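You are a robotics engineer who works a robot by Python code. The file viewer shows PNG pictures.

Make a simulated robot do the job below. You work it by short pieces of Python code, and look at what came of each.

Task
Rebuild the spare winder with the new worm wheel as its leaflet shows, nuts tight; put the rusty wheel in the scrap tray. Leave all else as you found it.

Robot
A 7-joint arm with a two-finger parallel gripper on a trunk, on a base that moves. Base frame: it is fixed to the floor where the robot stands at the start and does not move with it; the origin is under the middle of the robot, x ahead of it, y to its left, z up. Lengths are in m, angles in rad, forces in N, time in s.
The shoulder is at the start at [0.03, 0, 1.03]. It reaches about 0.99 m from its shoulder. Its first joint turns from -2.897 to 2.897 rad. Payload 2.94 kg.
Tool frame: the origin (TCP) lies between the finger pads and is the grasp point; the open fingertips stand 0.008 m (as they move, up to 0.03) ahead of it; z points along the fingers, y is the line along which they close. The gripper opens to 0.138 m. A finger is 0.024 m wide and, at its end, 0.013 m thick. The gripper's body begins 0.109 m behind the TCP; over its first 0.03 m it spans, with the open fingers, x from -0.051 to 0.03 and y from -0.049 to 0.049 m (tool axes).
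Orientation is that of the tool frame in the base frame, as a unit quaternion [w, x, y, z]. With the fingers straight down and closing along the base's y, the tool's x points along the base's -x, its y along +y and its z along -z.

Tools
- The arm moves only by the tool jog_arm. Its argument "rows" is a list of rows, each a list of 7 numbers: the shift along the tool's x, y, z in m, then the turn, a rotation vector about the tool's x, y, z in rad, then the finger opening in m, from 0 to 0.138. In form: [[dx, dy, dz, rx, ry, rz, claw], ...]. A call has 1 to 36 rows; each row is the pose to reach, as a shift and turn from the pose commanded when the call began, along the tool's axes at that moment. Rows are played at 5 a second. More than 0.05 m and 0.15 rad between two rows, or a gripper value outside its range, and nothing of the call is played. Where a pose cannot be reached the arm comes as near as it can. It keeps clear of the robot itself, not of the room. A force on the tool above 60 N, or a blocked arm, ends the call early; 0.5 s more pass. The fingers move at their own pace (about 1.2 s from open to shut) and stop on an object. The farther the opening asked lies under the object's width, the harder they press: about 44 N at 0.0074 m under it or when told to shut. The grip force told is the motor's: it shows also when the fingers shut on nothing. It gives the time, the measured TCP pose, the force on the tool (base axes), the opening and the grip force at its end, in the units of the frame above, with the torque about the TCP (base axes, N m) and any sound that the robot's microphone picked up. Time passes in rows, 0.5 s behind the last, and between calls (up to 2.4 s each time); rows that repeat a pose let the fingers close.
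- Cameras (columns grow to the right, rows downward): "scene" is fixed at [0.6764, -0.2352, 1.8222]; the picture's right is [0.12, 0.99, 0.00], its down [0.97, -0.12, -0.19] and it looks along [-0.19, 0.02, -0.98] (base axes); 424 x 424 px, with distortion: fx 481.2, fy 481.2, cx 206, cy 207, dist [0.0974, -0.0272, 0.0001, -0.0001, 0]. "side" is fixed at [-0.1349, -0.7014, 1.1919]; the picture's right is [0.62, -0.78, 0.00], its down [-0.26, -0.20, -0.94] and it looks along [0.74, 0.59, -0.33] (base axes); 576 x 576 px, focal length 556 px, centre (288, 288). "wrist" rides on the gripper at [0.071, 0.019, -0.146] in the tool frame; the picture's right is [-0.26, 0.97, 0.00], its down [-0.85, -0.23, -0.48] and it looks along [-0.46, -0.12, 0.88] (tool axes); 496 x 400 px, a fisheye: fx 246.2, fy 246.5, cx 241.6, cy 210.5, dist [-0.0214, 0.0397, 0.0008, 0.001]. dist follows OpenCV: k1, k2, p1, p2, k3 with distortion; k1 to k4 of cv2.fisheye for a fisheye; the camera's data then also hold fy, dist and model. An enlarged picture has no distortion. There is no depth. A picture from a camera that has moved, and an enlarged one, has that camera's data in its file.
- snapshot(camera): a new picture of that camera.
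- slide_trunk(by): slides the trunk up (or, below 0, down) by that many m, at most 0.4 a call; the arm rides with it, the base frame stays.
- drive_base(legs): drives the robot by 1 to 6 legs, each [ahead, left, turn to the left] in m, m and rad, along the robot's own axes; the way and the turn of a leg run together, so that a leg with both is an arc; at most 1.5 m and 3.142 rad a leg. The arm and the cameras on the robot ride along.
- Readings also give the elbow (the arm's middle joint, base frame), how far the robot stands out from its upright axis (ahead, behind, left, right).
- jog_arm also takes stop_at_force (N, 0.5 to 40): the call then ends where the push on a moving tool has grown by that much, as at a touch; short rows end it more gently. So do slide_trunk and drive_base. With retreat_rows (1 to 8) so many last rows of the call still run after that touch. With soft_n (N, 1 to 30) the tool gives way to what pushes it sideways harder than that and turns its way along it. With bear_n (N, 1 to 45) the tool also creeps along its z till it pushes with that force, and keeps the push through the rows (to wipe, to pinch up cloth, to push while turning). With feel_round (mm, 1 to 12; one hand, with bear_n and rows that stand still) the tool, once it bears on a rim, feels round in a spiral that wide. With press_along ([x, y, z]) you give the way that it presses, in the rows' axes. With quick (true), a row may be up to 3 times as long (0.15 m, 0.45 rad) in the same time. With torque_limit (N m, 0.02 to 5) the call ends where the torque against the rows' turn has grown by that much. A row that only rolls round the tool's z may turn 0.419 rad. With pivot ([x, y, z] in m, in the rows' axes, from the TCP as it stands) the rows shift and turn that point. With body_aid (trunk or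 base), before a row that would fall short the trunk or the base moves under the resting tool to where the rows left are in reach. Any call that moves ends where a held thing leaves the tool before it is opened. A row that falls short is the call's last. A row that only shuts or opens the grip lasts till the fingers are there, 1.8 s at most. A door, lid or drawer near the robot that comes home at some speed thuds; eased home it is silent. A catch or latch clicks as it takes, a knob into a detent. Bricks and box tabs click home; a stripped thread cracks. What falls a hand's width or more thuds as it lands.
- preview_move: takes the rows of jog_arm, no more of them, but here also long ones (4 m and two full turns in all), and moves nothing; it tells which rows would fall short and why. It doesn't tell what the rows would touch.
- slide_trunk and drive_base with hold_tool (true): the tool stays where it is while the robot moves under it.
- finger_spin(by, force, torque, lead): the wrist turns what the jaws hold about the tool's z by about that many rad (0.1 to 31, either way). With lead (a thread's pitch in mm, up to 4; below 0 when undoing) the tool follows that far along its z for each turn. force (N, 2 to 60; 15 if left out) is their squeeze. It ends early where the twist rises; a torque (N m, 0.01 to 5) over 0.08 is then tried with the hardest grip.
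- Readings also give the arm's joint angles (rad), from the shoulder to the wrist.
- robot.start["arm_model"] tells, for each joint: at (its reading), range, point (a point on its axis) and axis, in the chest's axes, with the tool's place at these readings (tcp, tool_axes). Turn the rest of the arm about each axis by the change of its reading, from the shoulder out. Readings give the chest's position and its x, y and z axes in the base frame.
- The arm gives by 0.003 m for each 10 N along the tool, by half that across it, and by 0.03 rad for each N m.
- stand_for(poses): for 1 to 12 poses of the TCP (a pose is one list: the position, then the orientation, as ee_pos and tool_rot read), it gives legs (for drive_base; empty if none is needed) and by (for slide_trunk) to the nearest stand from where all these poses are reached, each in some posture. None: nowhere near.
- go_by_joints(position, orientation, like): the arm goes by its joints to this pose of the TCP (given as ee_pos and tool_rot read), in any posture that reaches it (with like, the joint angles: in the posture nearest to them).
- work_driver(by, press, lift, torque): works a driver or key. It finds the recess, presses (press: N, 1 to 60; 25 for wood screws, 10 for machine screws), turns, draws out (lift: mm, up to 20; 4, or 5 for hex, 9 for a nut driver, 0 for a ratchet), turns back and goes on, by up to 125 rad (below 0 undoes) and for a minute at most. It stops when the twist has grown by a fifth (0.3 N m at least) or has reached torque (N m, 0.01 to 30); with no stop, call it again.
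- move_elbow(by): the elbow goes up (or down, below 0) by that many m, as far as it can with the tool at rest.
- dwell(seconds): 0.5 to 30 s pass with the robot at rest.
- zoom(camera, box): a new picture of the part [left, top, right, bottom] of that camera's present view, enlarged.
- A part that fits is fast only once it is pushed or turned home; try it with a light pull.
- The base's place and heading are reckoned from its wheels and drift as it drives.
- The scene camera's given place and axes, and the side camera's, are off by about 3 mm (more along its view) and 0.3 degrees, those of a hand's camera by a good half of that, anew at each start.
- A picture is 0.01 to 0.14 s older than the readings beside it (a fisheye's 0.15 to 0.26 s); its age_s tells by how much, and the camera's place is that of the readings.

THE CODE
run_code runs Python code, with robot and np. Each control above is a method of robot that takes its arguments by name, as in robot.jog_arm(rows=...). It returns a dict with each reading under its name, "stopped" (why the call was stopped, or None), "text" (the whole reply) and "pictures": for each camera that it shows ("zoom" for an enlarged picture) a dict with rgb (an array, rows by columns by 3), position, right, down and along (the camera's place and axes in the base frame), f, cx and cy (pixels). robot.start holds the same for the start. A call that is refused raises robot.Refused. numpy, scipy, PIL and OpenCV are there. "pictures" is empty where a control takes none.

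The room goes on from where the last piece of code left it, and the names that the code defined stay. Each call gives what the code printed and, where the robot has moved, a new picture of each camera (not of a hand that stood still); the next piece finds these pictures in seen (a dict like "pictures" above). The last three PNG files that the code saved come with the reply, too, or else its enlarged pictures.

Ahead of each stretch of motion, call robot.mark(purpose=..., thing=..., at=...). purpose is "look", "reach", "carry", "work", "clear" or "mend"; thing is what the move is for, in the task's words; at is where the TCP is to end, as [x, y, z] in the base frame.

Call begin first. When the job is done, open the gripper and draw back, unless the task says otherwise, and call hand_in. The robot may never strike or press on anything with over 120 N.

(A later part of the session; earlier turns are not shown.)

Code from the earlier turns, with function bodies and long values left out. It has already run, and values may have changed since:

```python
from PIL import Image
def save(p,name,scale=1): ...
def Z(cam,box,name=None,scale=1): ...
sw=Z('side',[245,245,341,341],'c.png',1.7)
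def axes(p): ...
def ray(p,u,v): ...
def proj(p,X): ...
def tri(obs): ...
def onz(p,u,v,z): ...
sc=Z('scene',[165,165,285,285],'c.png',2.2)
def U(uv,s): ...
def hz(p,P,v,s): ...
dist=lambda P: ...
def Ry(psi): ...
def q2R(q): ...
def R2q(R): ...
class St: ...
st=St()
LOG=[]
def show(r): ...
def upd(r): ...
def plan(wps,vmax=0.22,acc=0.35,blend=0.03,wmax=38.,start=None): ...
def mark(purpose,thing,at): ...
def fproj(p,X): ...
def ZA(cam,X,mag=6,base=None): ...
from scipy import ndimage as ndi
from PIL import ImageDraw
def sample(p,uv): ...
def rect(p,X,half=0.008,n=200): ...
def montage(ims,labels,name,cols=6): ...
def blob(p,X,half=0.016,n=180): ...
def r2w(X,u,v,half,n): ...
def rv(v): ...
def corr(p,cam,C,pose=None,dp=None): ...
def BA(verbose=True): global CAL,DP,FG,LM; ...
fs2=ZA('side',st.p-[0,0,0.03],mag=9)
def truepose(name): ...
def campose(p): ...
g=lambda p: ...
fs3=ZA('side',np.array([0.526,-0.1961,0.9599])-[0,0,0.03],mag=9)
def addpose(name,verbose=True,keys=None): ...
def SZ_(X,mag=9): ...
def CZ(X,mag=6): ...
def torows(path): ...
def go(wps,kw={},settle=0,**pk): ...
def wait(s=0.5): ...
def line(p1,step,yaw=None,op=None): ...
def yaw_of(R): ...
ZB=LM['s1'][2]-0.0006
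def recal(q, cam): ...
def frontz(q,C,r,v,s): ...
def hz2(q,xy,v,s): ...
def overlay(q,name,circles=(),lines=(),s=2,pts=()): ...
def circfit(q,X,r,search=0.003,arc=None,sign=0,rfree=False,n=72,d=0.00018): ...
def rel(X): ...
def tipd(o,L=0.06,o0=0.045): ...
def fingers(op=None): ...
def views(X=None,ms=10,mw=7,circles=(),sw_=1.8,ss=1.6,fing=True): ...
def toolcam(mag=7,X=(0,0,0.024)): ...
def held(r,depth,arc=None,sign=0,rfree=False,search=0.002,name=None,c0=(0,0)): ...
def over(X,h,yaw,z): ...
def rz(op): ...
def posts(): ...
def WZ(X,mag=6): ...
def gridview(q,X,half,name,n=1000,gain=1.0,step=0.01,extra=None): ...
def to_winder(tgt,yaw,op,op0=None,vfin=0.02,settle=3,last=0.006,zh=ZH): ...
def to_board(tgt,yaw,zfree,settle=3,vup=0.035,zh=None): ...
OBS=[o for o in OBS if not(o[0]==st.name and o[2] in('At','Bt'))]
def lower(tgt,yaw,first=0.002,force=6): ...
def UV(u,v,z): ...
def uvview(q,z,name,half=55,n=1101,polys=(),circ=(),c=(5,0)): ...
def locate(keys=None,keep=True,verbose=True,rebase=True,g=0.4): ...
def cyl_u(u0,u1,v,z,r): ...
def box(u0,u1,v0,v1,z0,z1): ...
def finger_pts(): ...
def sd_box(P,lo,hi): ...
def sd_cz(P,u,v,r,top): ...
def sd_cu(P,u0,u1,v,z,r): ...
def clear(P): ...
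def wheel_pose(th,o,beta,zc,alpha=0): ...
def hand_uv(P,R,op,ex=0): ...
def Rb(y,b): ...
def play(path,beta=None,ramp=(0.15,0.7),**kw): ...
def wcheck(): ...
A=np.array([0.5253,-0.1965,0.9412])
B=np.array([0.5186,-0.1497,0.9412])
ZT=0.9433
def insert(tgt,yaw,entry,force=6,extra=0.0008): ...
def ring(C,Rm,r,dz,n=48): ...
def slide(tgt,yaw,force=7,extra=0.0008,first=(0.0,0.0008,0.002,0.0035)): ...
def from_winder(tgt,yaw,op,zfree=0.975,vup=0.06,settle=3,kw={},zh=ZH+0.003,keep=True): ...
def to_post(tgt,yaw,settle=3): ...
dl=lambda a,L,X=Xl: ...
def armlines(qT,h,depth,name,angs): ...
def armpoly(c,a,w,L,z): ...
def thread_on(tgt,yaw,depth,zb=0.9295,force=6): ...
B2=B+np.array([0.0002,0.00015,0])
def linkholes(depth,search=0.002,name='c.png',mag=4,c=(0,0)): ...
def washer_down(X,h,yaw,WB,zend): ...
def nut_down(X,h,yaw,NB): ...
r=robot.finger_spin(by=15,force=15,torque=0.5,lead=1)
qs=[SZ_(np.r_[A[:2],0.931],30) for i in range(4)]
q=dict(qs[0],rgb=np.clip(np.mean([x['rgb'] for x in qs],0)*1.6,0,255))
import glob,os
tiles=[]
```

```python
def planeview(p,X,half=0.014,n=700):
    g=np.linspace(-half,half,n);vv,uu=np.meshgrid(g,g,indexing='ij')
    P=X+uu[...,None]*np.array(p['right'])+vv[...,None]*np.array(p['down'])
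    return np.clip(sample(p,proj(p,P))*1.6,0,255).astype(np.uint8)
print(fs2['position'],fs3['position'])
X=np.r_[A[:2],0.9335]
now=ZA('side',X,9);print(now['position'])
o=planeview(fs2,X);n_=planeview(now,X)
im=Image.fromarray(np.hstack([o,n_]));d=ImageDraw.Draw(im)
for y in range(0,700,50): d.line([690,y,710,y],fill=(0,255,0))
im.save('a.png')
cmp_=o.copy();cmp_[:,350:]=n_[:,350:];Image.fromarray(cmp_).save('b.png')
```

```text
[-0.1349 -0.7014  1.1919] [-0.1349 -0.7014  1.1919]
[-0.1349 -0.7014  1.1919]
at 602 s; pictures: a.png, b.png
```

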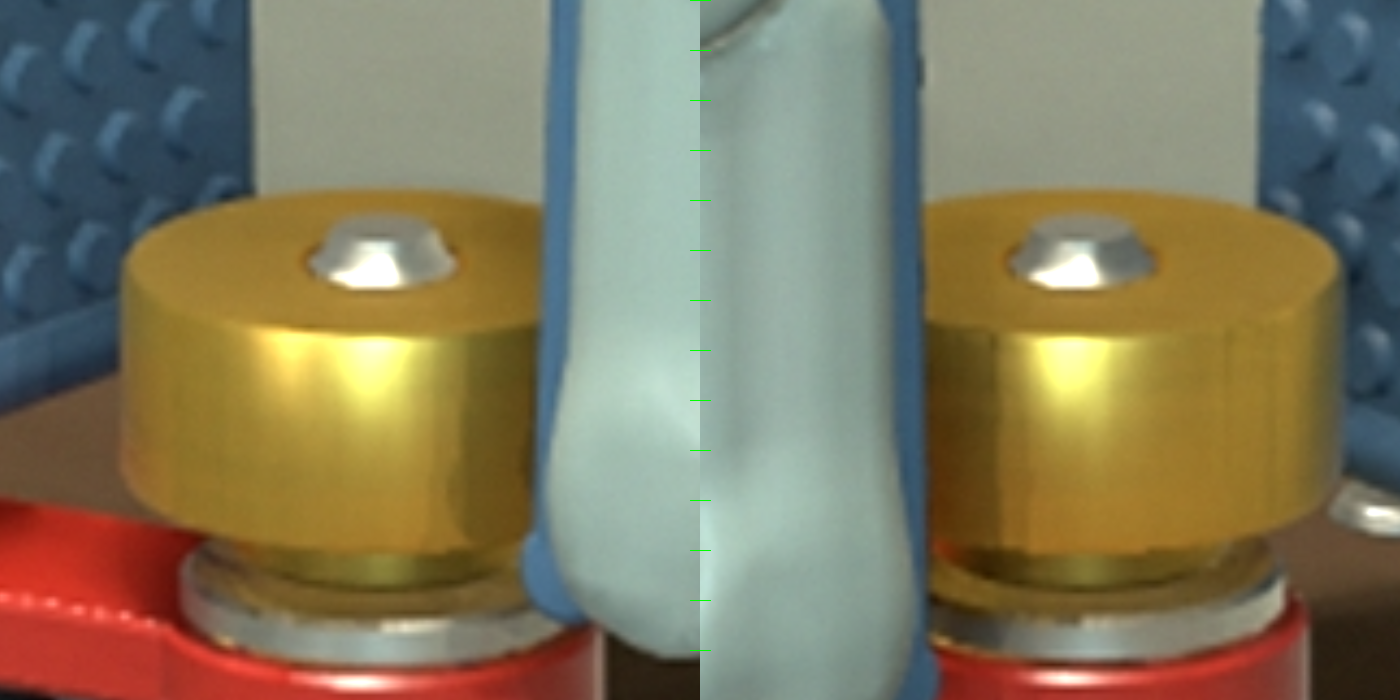

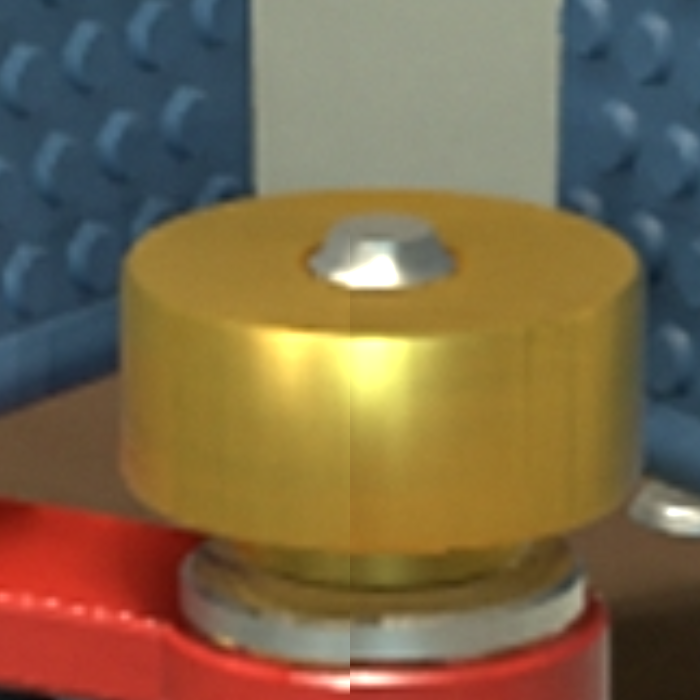

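```python
YN=-25.
gn=np.array([0.6946,-0.0295,0.9028])
mark('clear','first nut',st.cp+[0,0,0.035])
mark('reach','second nut',gn)
r=from_winder(gn+[0,0,0.0015],YN,0.031)
locate()
h=held(0.00335,st.P[2]-0.8829,sign=-1,name='c.png',search=0.003)
nc=st.P+st.RT@h;print('nut in base',nc)
views(np.r_[gn[:2],0.88],ms=12,mw=6,circles=[(nc,0.0105)])
```

```text
t 606.1 pos [0.6941, -0.0292, 0.9035] yaw -24.82 lean [-0.0015  0.0024] F [0.4, -0.1, 0.3] T [-0.01, -0.01, 0.0] op 0.0316 ff 0.0 stop None
   > mean force: [0.1, 0.17, 0.07]
   > joints allow a turn about the tool's z of: [2.793, -3.665]
   rows 21
locate ['w2', 'w4', 's2', 's3'] of 4 rms 0.26 true [ 0.6944 -0.0292  0.9041] yaw -24.96 lean [0.0013 0.0051] true-cmd [-0.22  0.3  -0.2 ] true-ee [0.28 0.   0.6 ]
held centre in the tool, mm [-0.5 -0.4 21.2] r 3.35
nut in base [ 0.6947 -0.0297  0.8829]
at 606 s; pictures: scene, wrist, side, c.png, b.png, a.png
```

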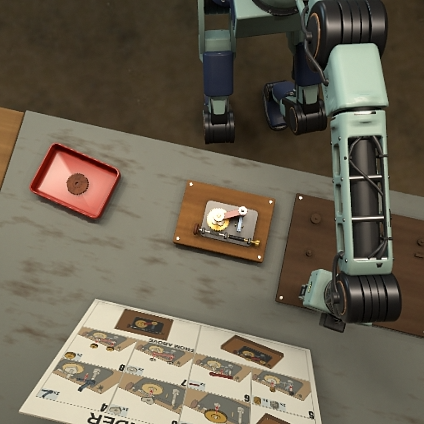

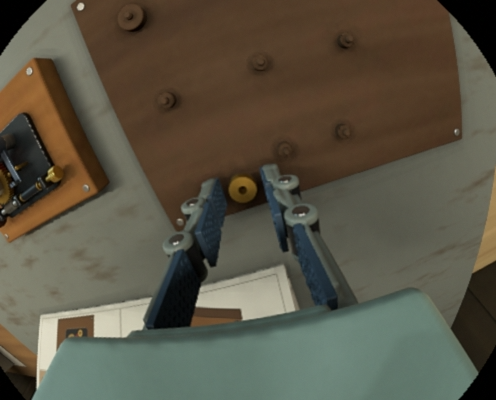

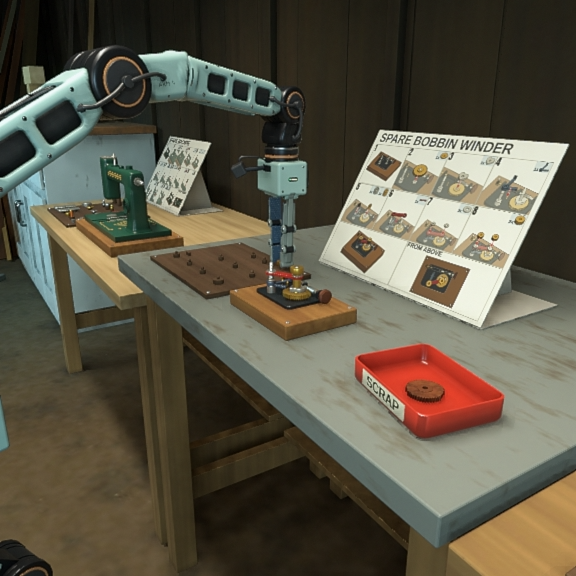

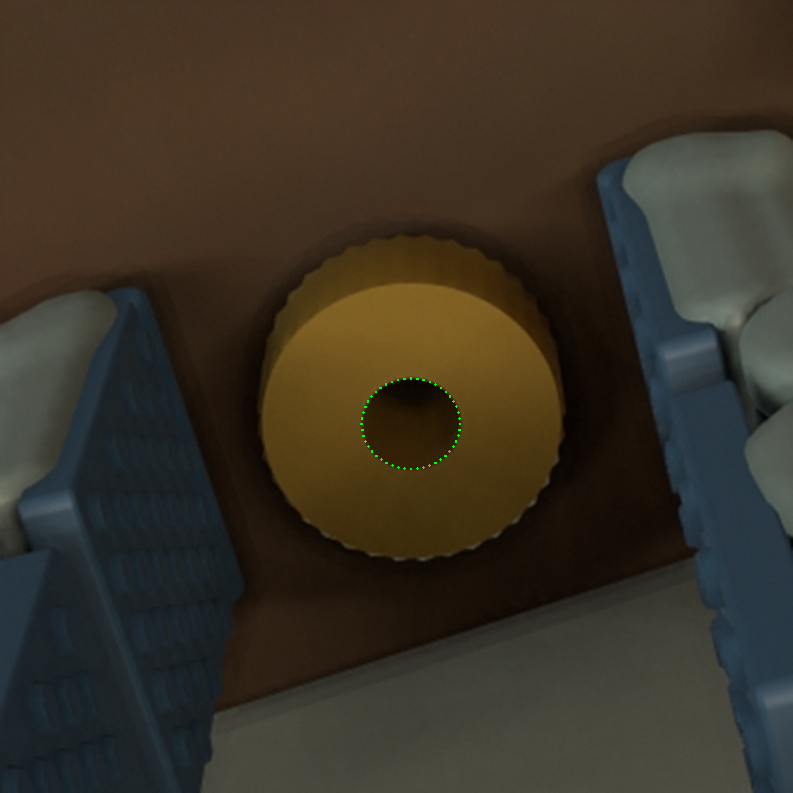

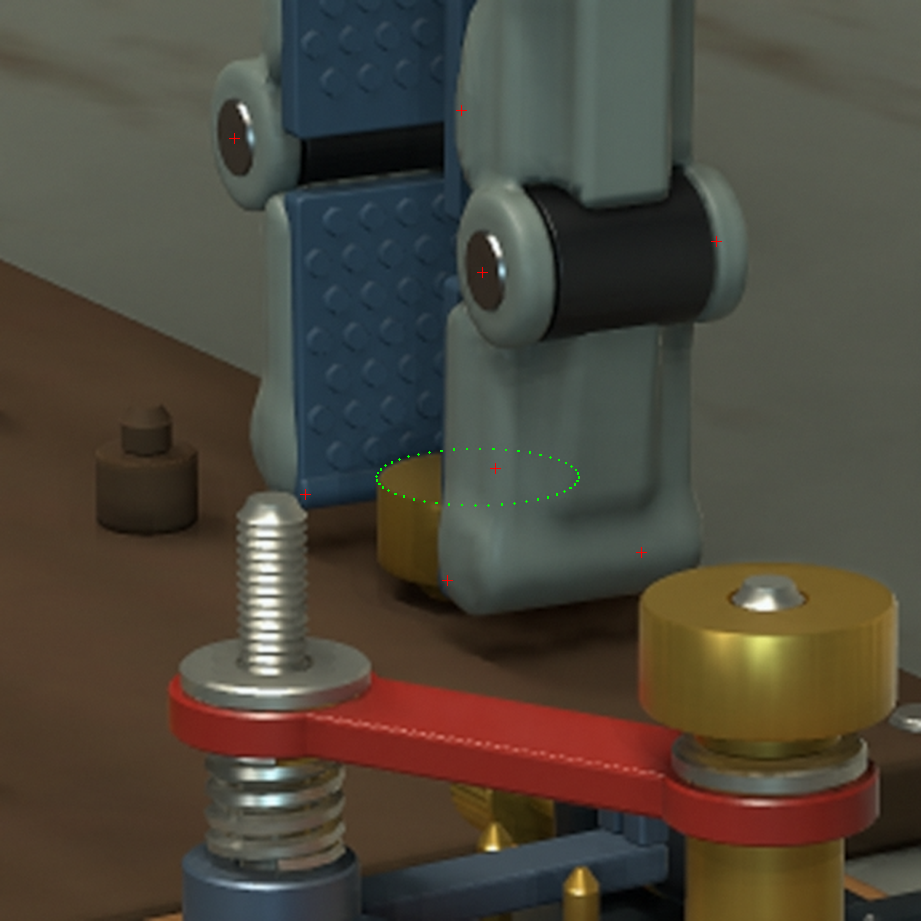

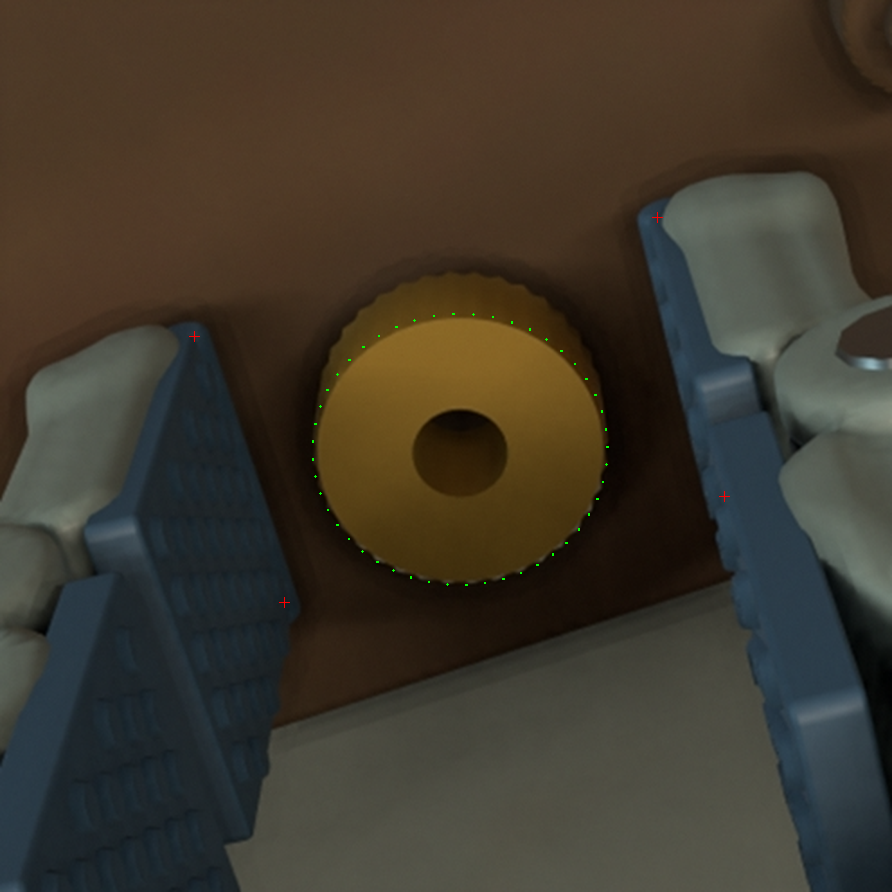

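```python
gn=np.array([0.6947,-0.0296,0.9027])
mark('reach','second nut',gn)
r=play([(gn,YN,0.031),(gn,YN,0.0165),(gn,YN,0.0165)])
locate(rebase=False,keep=False)
NB=st.P[2]-ZB;print(NB)
assert 0.0195<r['opening']<0.0225 and r['finger_force']>8
mark('carry','second nut',np.r_[B2[:2],0.9329+NB])
r=to_post(np.r_[B2[:2],ZT+NB+0.004],YN)
locate()
h=held(0.00335,NB-0.0122,sign=-1,name='c.png',search=0.0012)
hc=st.P+st.RT@np.r_[h[:2],NB]
print('post-bore',np.round((np.r_[B2[:2],ZT]-hc)*1000,2))
views(np.r_[B2[:2],0.947],ms=14,mw=6,circles=[(hc,0.006),(hc+[0,0,0.0122],0.0105),(np.r_[B2[:2],0.9427],0.002,(255,0,255))])
```

```text
t 607.4 pos [0.6935, -0.0286, 0.9043] yaw -24.82 lean [-0.0015  0.0024] F [-0.1, -0.3, 0.2] T [-0.04, -0.03, 0.0] op 0.0207 ff 21.0 stop None
   > joints allow a turn about the tool's z of: [2.793, -3.665]
   rows 3
locate ['w2', 'w4', 's2', 's3'] of 4 rms 0.19 true [ 0.6945 -0.0292  0.9032] yaw -24.97 lean [0.0014 0.0045] true-cmd [-0.24  0.42  0.49] true-ee [ 0.96 -0.58 -1.11]
0.0324845991734114
t 610.7 pos [0.5204, -0.1504, 0.981] yaw -24.82 lean [-0.0015  0.0024] F [-0.6, 0.3, 0.0] T [-0.03, 0.0, 0.01] op 0.0207 ff 20.7 stop None
   > mean force: [0.34, -0.1, -0.25]
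   > joints allow a turn about the tool's z of: [3.665, -3.316]
   rows 16
locate ['w1', 'w2', 'w4', 's1', 's2'] of 5 rms 0.18 true [ 0.5192 -0.1497  0.9801] yaw -24.99 lean [-0.0009  0.003 ] true-cmd [ 0.42 -0.17  0.3 ] true-ee [-1.18  0.68 -0.92]
held centre in the tool, mm [ 1.32 -0.94 20.28] r 3.35
post-bore [ 1.2   0.36 -4.3 ]
at 611 s; pictures: scene, wrist, side, c.png, b.png, a.png
```

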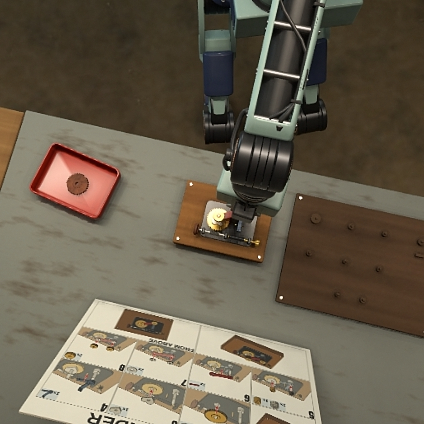

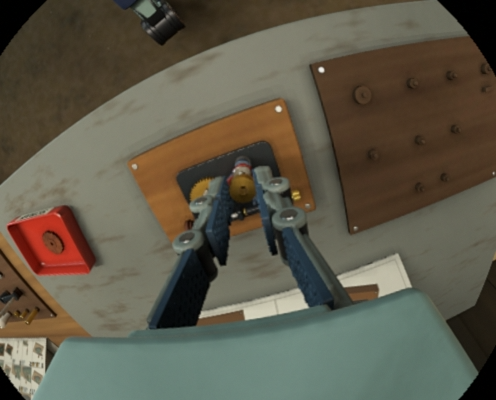

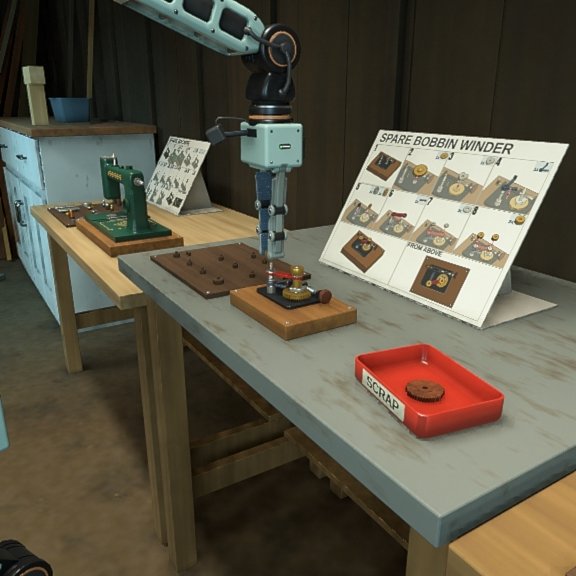

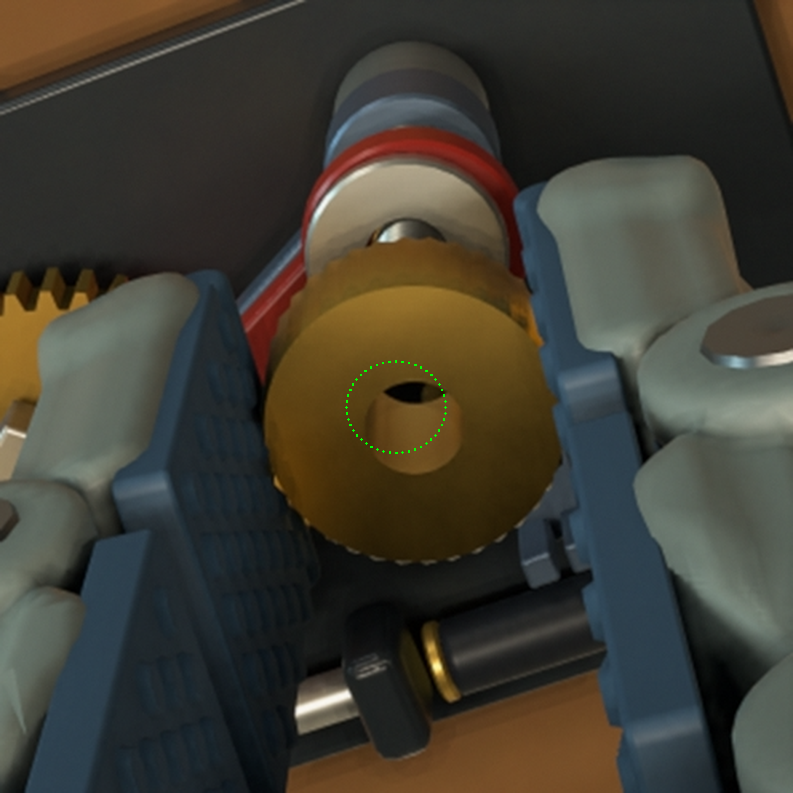

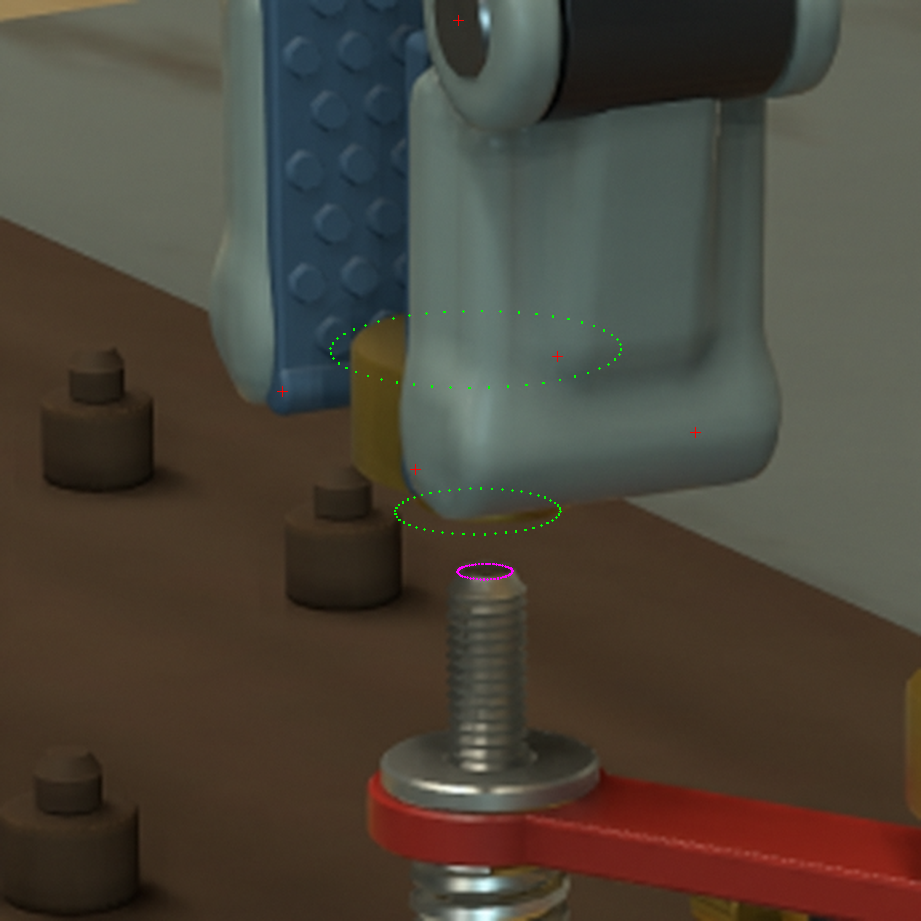

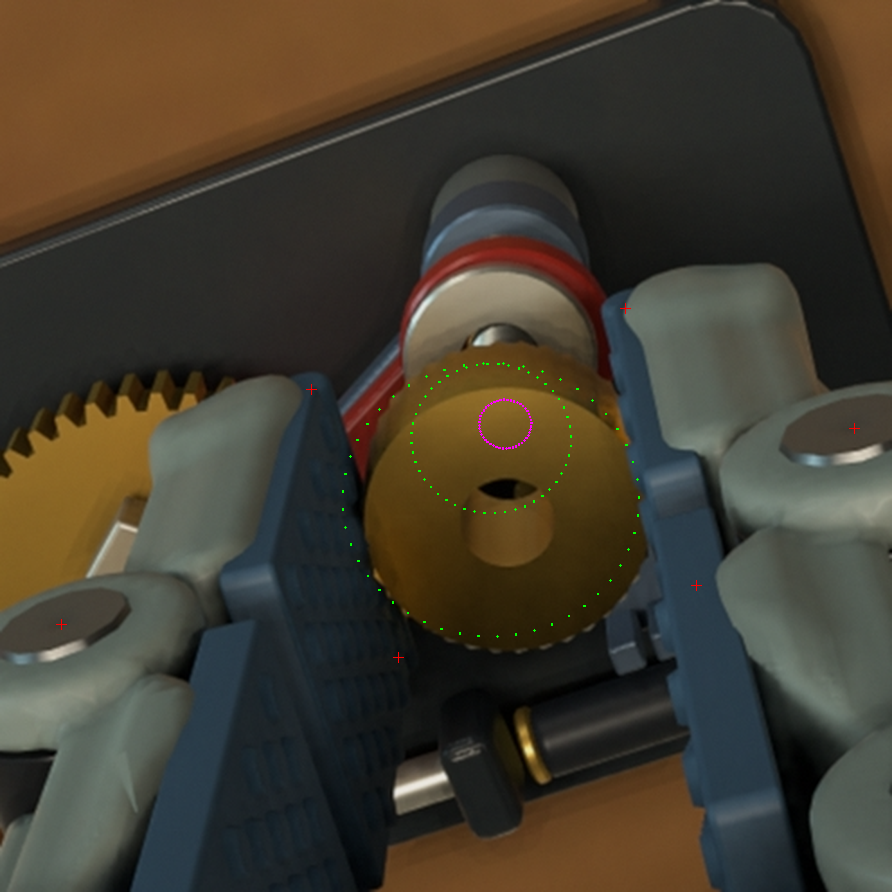

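```python
h1=held(0.0103,NB-0.0122,sign=0,search=0.0008,c0=(0.0003,-0.0001),arc=[(-70,70),(130,250)]).copy()
h=held(0.00335,NB-0.0122,sign=0,name='c.png',search=0.0006,c0=(0.0003,-0.0001))
hc=st.P+st.RT@np.r_[h[:2],NB]
print('post-bore',np.round((np.r_[B2[:2],ZT]-hc)*1000,2))
assert np.linalg.norm(h-h1)<0.0004
tgt,r=nut_down(B2+[0.0001,0,0],h,YN,NB)
locate(rebase=False,keep=False)
print('tgt-true',np.round((tgt-st.P)*1000,2),'nut bottom',st.P[2]-NB)
views(np.r_[B2[:2],0.937],ms=14,mw=7)
```

```text
held centre in the tool, mm [-0.51 -0.17 20.28] r 10.3
held centre in the tool, mm [-0.42 -0.2  20.28] r 3.35
post-bore [-0.69  0.43 -4.3 ]
t 613.9 pos [0.5174, -0.1491, 0.9658] yaw -24.96 lean [-0.0015  0.0024] F [0.1, 0.5, 0.1] T [-0.01, -0.03, -0.01] op 0.0207 ff 20.2 stop stopped in row 13: the force on the tool changed by as much as was asked; the commanded pose now lies on the row's line, as far along as the tool got
   > joints allow a turn about the tool's z of: [3.665, -3.316]
   > stopped in row 13: the force on the tool changed by as much as was asked; the commanded pose now lies on the row's line, as far along as the tool got
   rows 13
locate ['w1', 'w2', 'w4', 's1', 's2'] of 5 rms 0.13 true [ 0.5182 -0.1492  0.9652] yaw -25.00 lean [0.0004 0.0025] true-cmd [-0.44 -0.01 -0.03] true-ee [ 0.76 -0.1  -0.63]
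tgt-true [0.44 0.01 0.21] nut bottom 0.9326892330214019
at 614 s; pictures: scene, wrist, side, c.png, b.png, a.png
```

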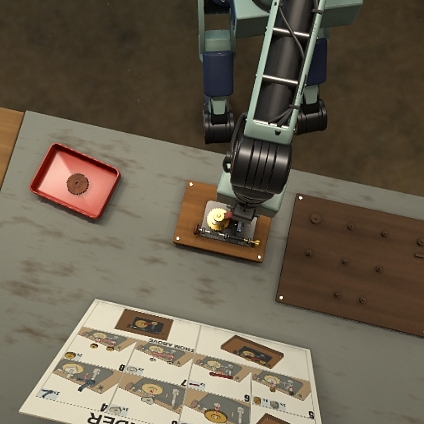

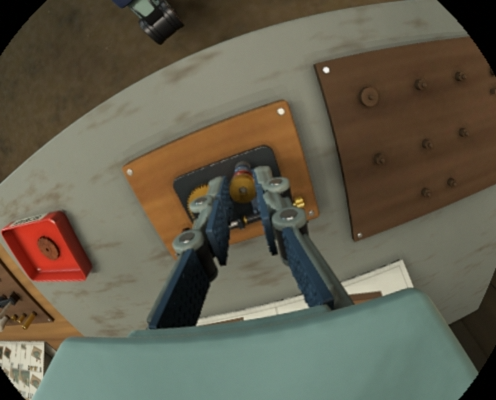

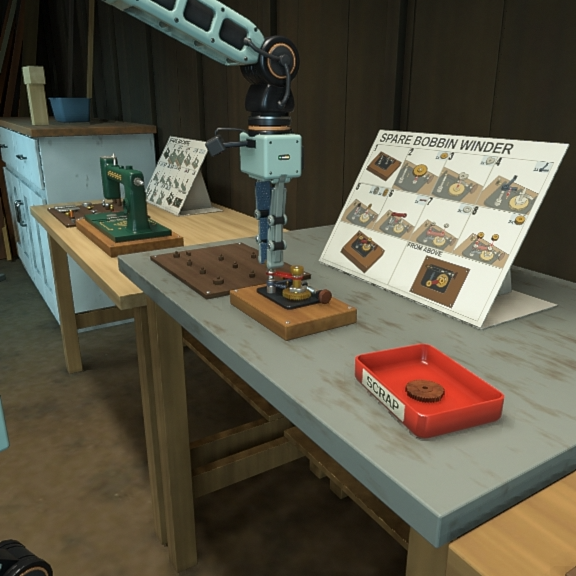

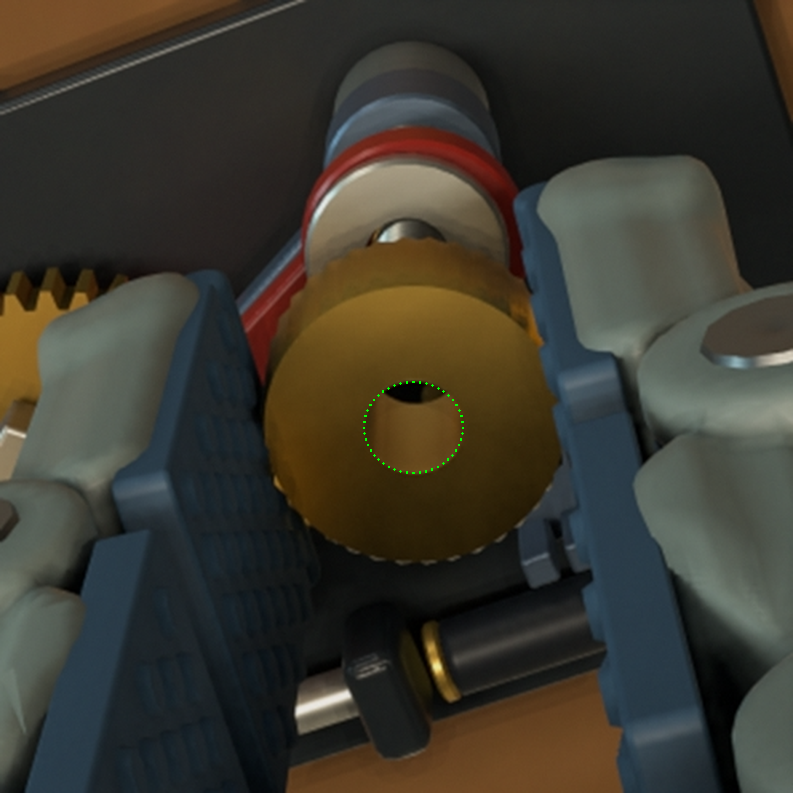

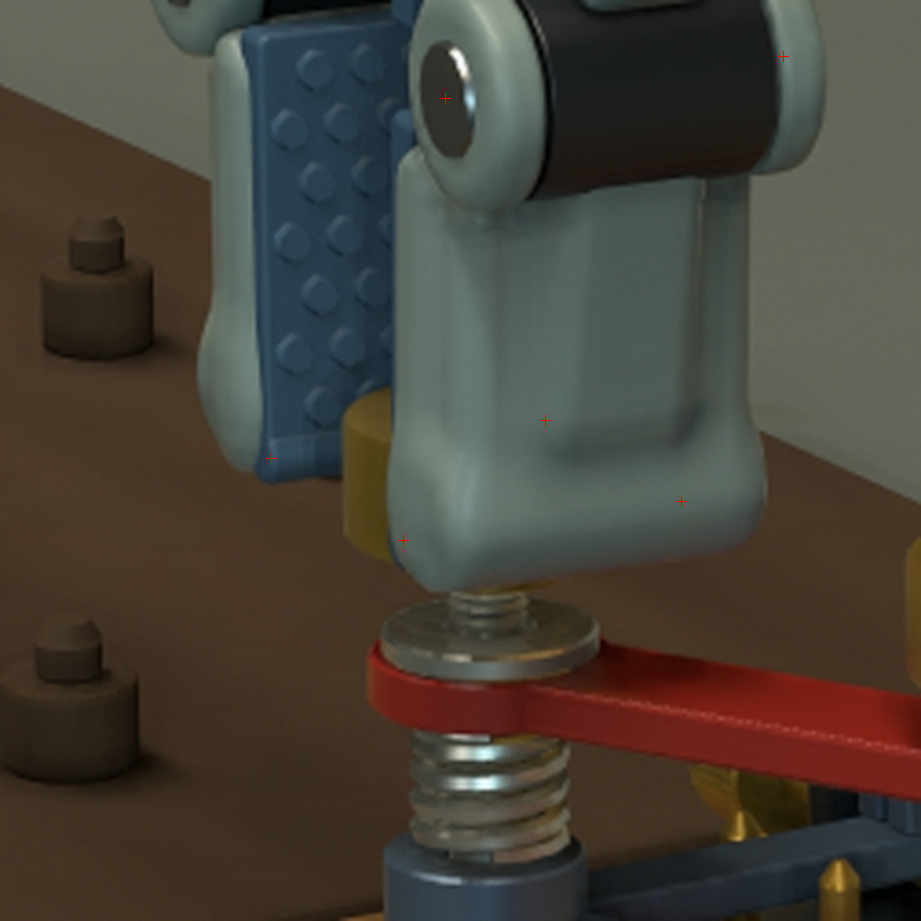

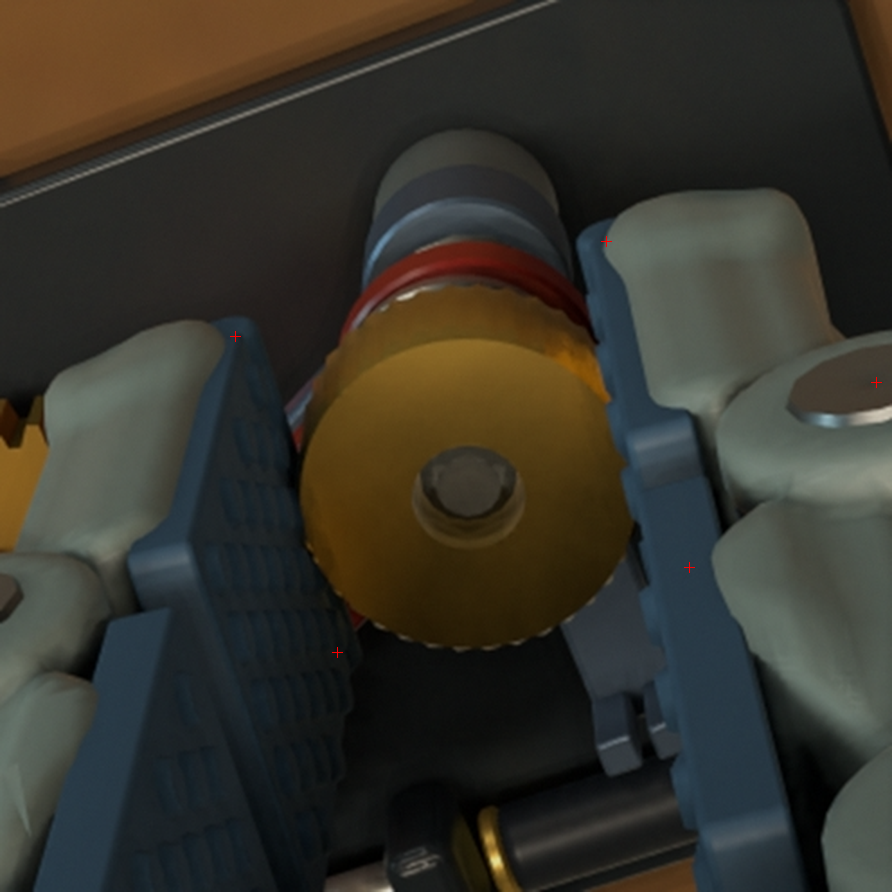

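```python
mark('work','second nut',np.r_[B2[:2],0.9287+NB])
r=robot.finger_spin(by=31,force=15,torque=0.5,lead=1)
print(r['text']);upd(r)
X=np.r_[B2[:2],0.9335]
now=ZA('side',X,9)
Image.fromarray(np.hstack([planeview(fs2,X),planeview(now,X)])).save('a.png')
st.op=r['opening'];st.cp=st.p.copy();locate(g=1,keep=False)
```

```text
time_s: 679.4
ee_pos: [0.5178, -0.1487, 0.9621]
tool_rot: [-0.002, 0.952, -0.305, 0.002]
force: [0.5, 0.2, -0.2]
mean force: [-0.05, 0.03, 0.0]
ft_torque: [0.03, 0.01, 0.01]
opening: 0.0316
finger_force: 0.1
joint angles: [-0.436, 0.654, -1.096, 1.578, 0.604, 1.283, 3.011]
elbow: [0.2544, 0.0702, 1.3071]
trunk travel left (down, up): [-0.25, 0.204]
robot x, y, heading: [-0.004, -0.0016, 0.001]
stands out: [0.586, 0.283, 0.283, 0.283]
chest position: [-0.0005, 0.0002, 1.0295]
chest axes: [[1.0, 0.0, 0.0], [0.0, 1.0, 0.0], [0.0, 0.0, 1.0]]
fingers rolled: 22.166
strokes: 8
t 679.4 pos [0.5178, -0.1487, 0.9621] yaw 144.47 lean [0.005  0.0026] F [0.5, 0.2, -0.2] T [0.03, 0.01, 0.01] op 0.0316 ff 0.1 stop None
   > mean force: [-0.05, 0.03, 0.0]
   > fingers rolled: 22.166
   > strokes: 8
locate ['w1', 'w3', 'w4', 's2', 's4'] of 5 rms 0.15 true [ 0.5182 -0.1493  0.9613] yaw 144.43 lean [0.0033 0.0011] true-cmd [ 0.38 -0.65 -0.75] true-ee [ 0.38 -0.65 -0.75]
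at 679 s; pictures: scene, wrist, side, a.png
```

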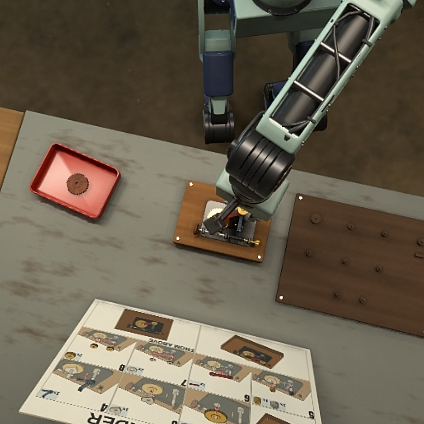

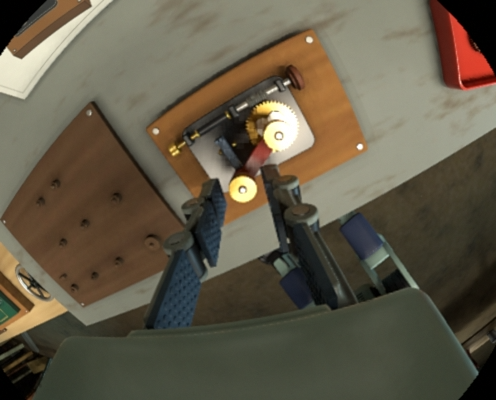

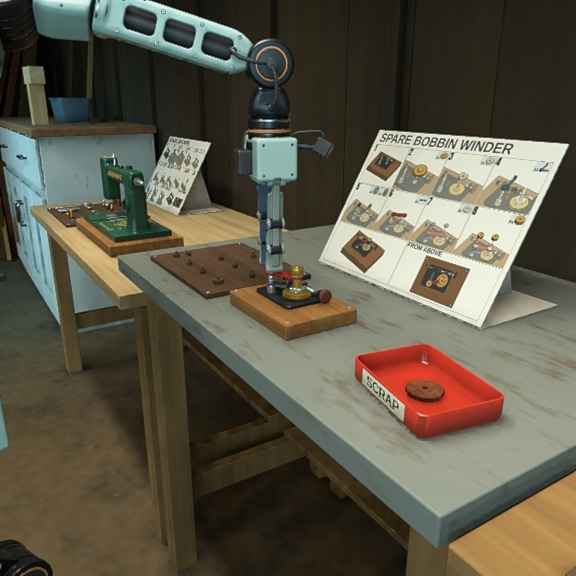

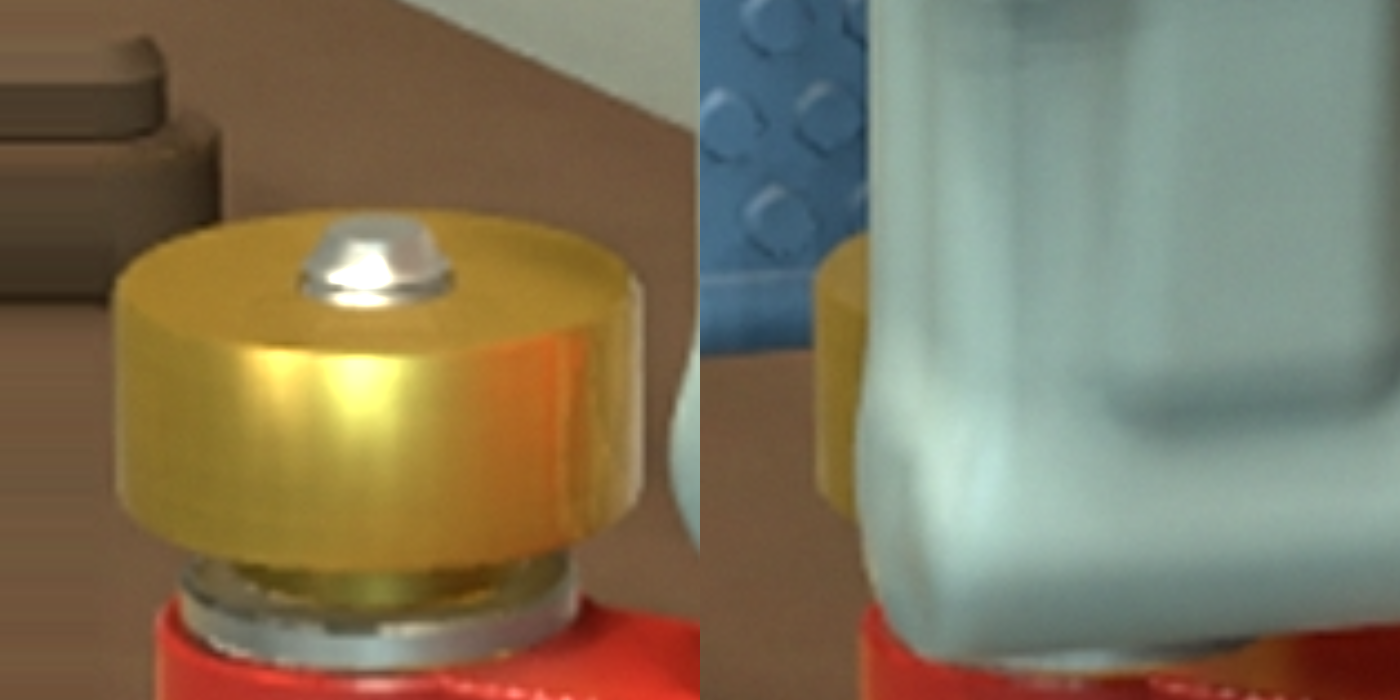

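```python
rows_=[]
for P_ in(A,B2):
    X=np.r_[P_[:2],0.9335]
    rows_.append(np.hstack([planeview(p,X,n=400) for p in(sw,fs2,fs3,ZA('side',X,9))]))
im=Image.fromarray(np.vstack(rows_));d=ImageDraw.Draw(im)
for y in(108,120,508,520): 
    for x in range(0,1600,12): d.line([x,y,x+2,y],fill=(0,255,0))
im.save('a.png')
```

```text
at 679 s; pictures: a.png
```

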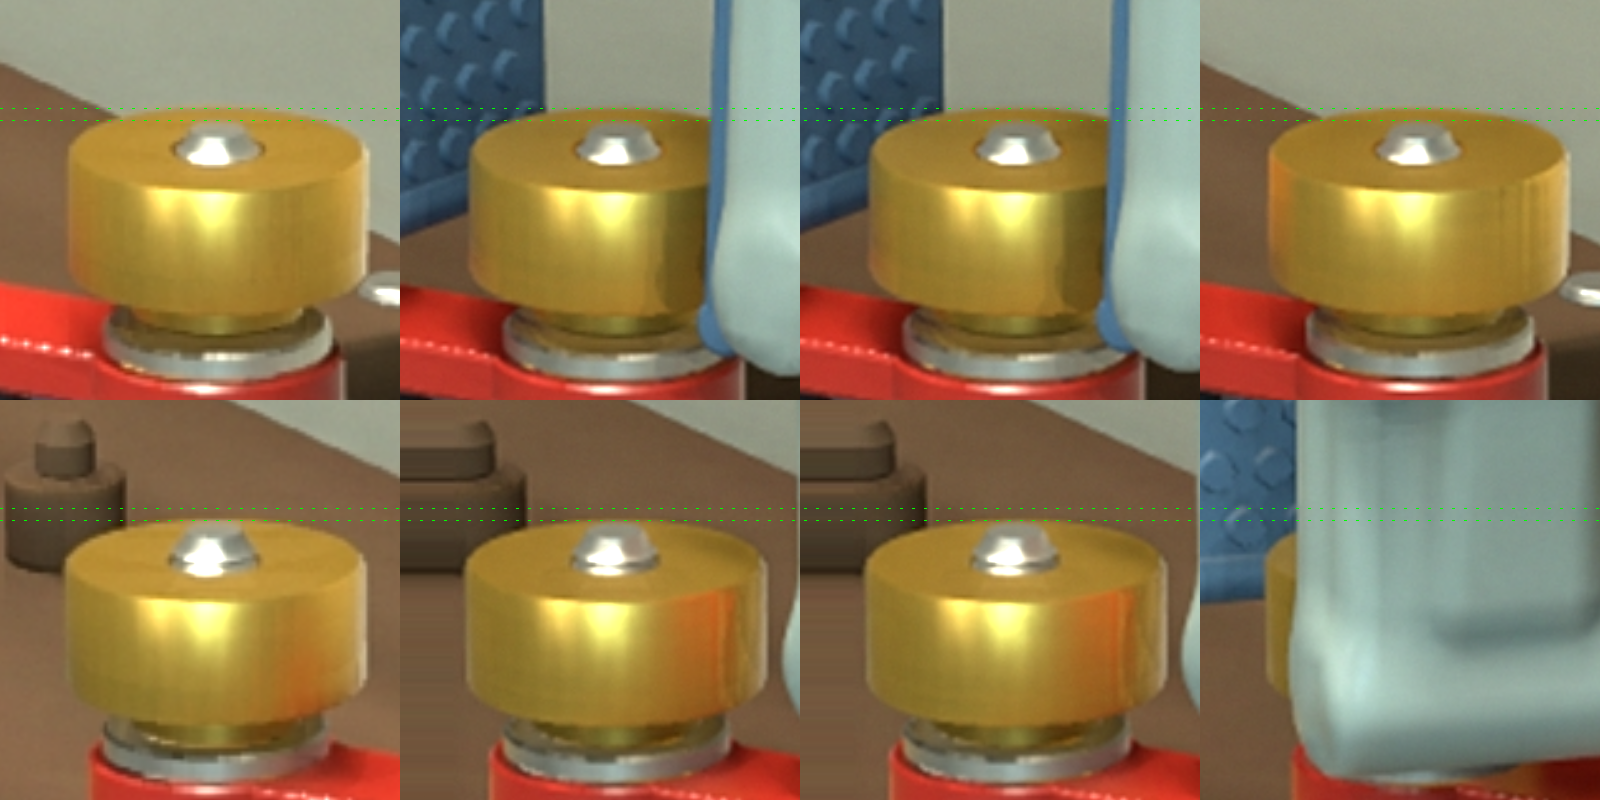

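```python
r=robot.finger_spin(by=15,force=15,torque=0.5,lead=1)
print(r['text']);upd(r)
X=np.r_[B2[:2],0.9335]
now=ZA('side',X,9)
Image.fromarray(np.hstack([planeview(fs2,X),planeview(now,X)])).save('a.png')
st.op=r['opening'];st.cp=st.p.copy();locate(g=1,keep=False)
```

```text
time_s: 720.6
ee_pos: [0.5192, -0.149, 0.961]
tool_rot: [-0.001, 0.958, 0.286, 0.003]
force: [-1.0, 0.6, 0.3]
mean force: [-0.13, -0.2, -0.01]
ft_torque: [0.0, 0.0, 0.0]
opening: 0.0307
finger_force: 0.0
joint angles: [-0.169, 0.487, -0.642, 1.578, 0.316, 1.178, 2.023]
elbow: [0.2228, 0.0122, 1.3364]
trunk travel left (down, up): [-0.25, 0.204]
robot x, y, heading: [-0.004, -0.0016, 0.001]
stands out: [0.611, 0.283, 0.283, 0.283]
chest position: [0.0003, 0.0008, 1.0296]
chest axes: [[1.0, 0.0, 0.0], [0.0, 1.0, 0.0], [0.0, 0.0, 1.0]]
fingers rolled: 4.363
strokes: 5
stopped: it turns too hard, or the strokes slip, at about 0.42 N m
t 720.6 pos [0.5192, -0.149, 0.961] yaw -146.76 lean [0.0052 0.0036] F [-1.0, 0.6, 0.3] T [0.0, 0.0, 0.0] op 0.0307 ff 0.0 stop it turns too hard, or the strokes slip, at about 0.42 N m
   > mean force: [-0.13, -0.2, -0.01]
   > fingers rolled: 4.363
   > strokes: 5
   > stopped: it turns too hard, or the strokes slip, at about 0.42 N m
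locate ['w2', 'w3', 'w4', 's1'] of 4 rms 0.20 true [ 0.5189 -0.149   0.9597] yaw -146.83 lean [0.0078 0.0039] true-cmd [-0.31  0.01 -1.32] true-ee [-0.31  0.01 -1.32]
at 721 s; pictures: scene, wrist, side, a.png
```

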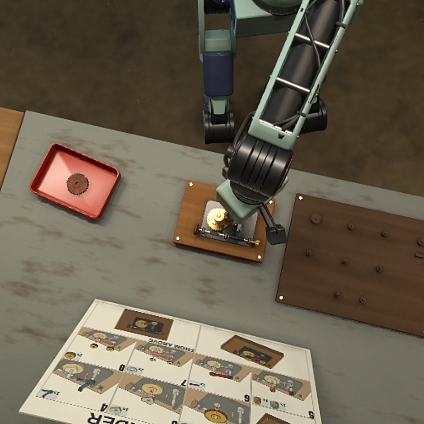

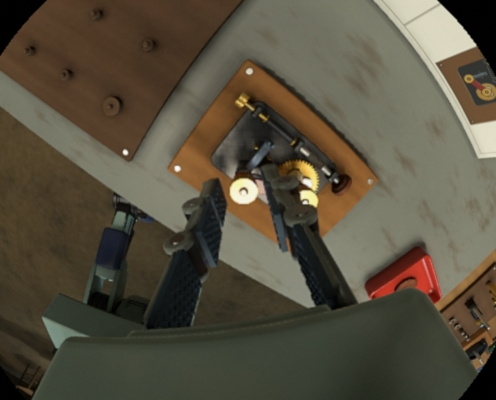

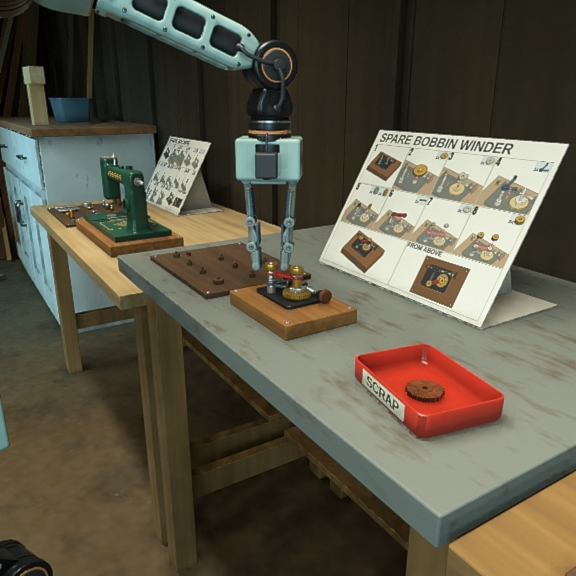

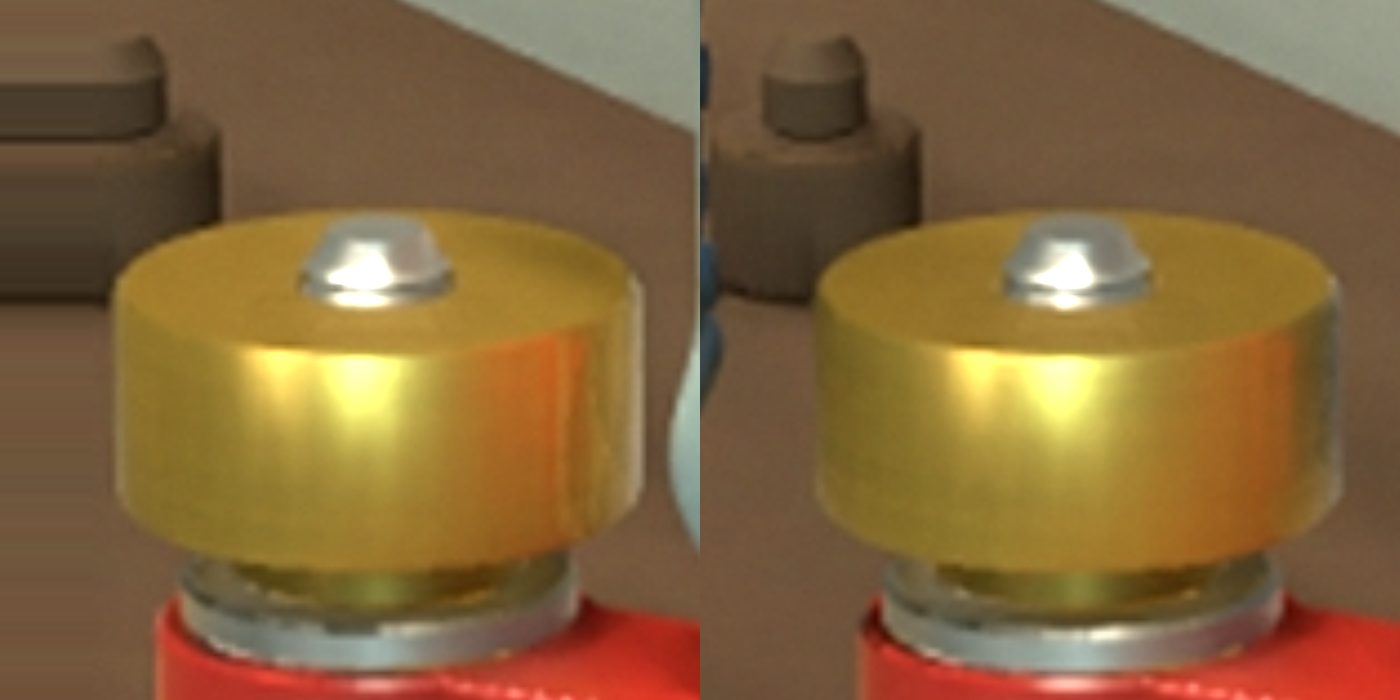

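```python
y0=yaw_of(st.R);c=st.cp.copy();end=np.array([0.42,-0.14,1.09])
mark('clear','second nut',end)
r=go([([c[0],c[1],0.98],y0,st.op,0.06),([c[0],c[1],1.03],y0,0.04,0.14),(end,y0+20,0.06)],blend=[0.002,0.03],vmax=0.18)
Xw=np.r_[(A[:2]+B[:2])/2+[0.008,0],0.915]
def viewpair(p,q,X,half,n=640): return np.hstack([planeview(p,X,half,n),planeview(q,X,half,n)])
ns=ZA('side',Xw,6);nc_=ZA('scene',Xw,3.6)
top=viewpair(sc,nc_,Xw,0.075,700);bot=viewpair(sw,ns,Xw,0.07,700)
Image.fromarray((np.vstack([top,bot])/1.3).astype(np.uint8)).save('a.png')
# fine check of the nut heights against the start
for nm,P_ in(('A',A),('B',B2)):
    X=np.r_[P_[:2],0.9335];o=planeview(fs2,X).astype(float);n_=np.mean([planeview(ZA('side',X,9),X).astype(float) for i in range(3)],0)
    y1=(305,365) if nm=='A' else (320,385)
    go_=np.gradient(ndi.gaussian_filter1d(o[:,260:440].mean((1,2)),2));gn_=np.gradient(ndi.gaussian_filter1d(n_[:,260:440].mean((1,2)),2))
    cen=lambda g:(lambda w:(w*np.arange(*y1)).sum()/w.sum())(np.clip(g[y1[0]:y1[1]]-0.4*g[y1[0]:y1[1]].max(),0,None))
    print(nm,'nut lower than at the start by mm',round((cen(gn_)-cen(go_))/25,3))
s0=robot.start['pictures'];s1={k:robot.snapshot(camera=k)['pictures'][k] for k in('scene','side')}
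Image.fromarray(np.hstack([s0['scene']['rgb'],s1['scene']['rgb']]).astype(np.uint8)).resize((1526,763),Image.LANCZOS).save('b.png')
Image.fromarray(np.hstack([s0['side']['rgb'],s1['side']['rgb']]).astype(np.uint8)).resize((1612,806),Image.LANCZOS).save('c.png')
```

```text
t 723.2 pos [0.4211, -0.14, 1.0914] yaw -126.77 lean [-0.0009  0.0018] F [-0.3, 0.6, 0.2] T [-0.01, -0.03, 0.02] op 0.0599 ff 0.1 stop None
   > joints allow a turn about the tool's z of: [1.222, -4.712]
   rows 9
A nut lower than at the start by mm -0.006
B nut lower than at the start by mm 0.038
at 723 s; pictures: scene, wrist, side, a.png, b.png, c.png
```

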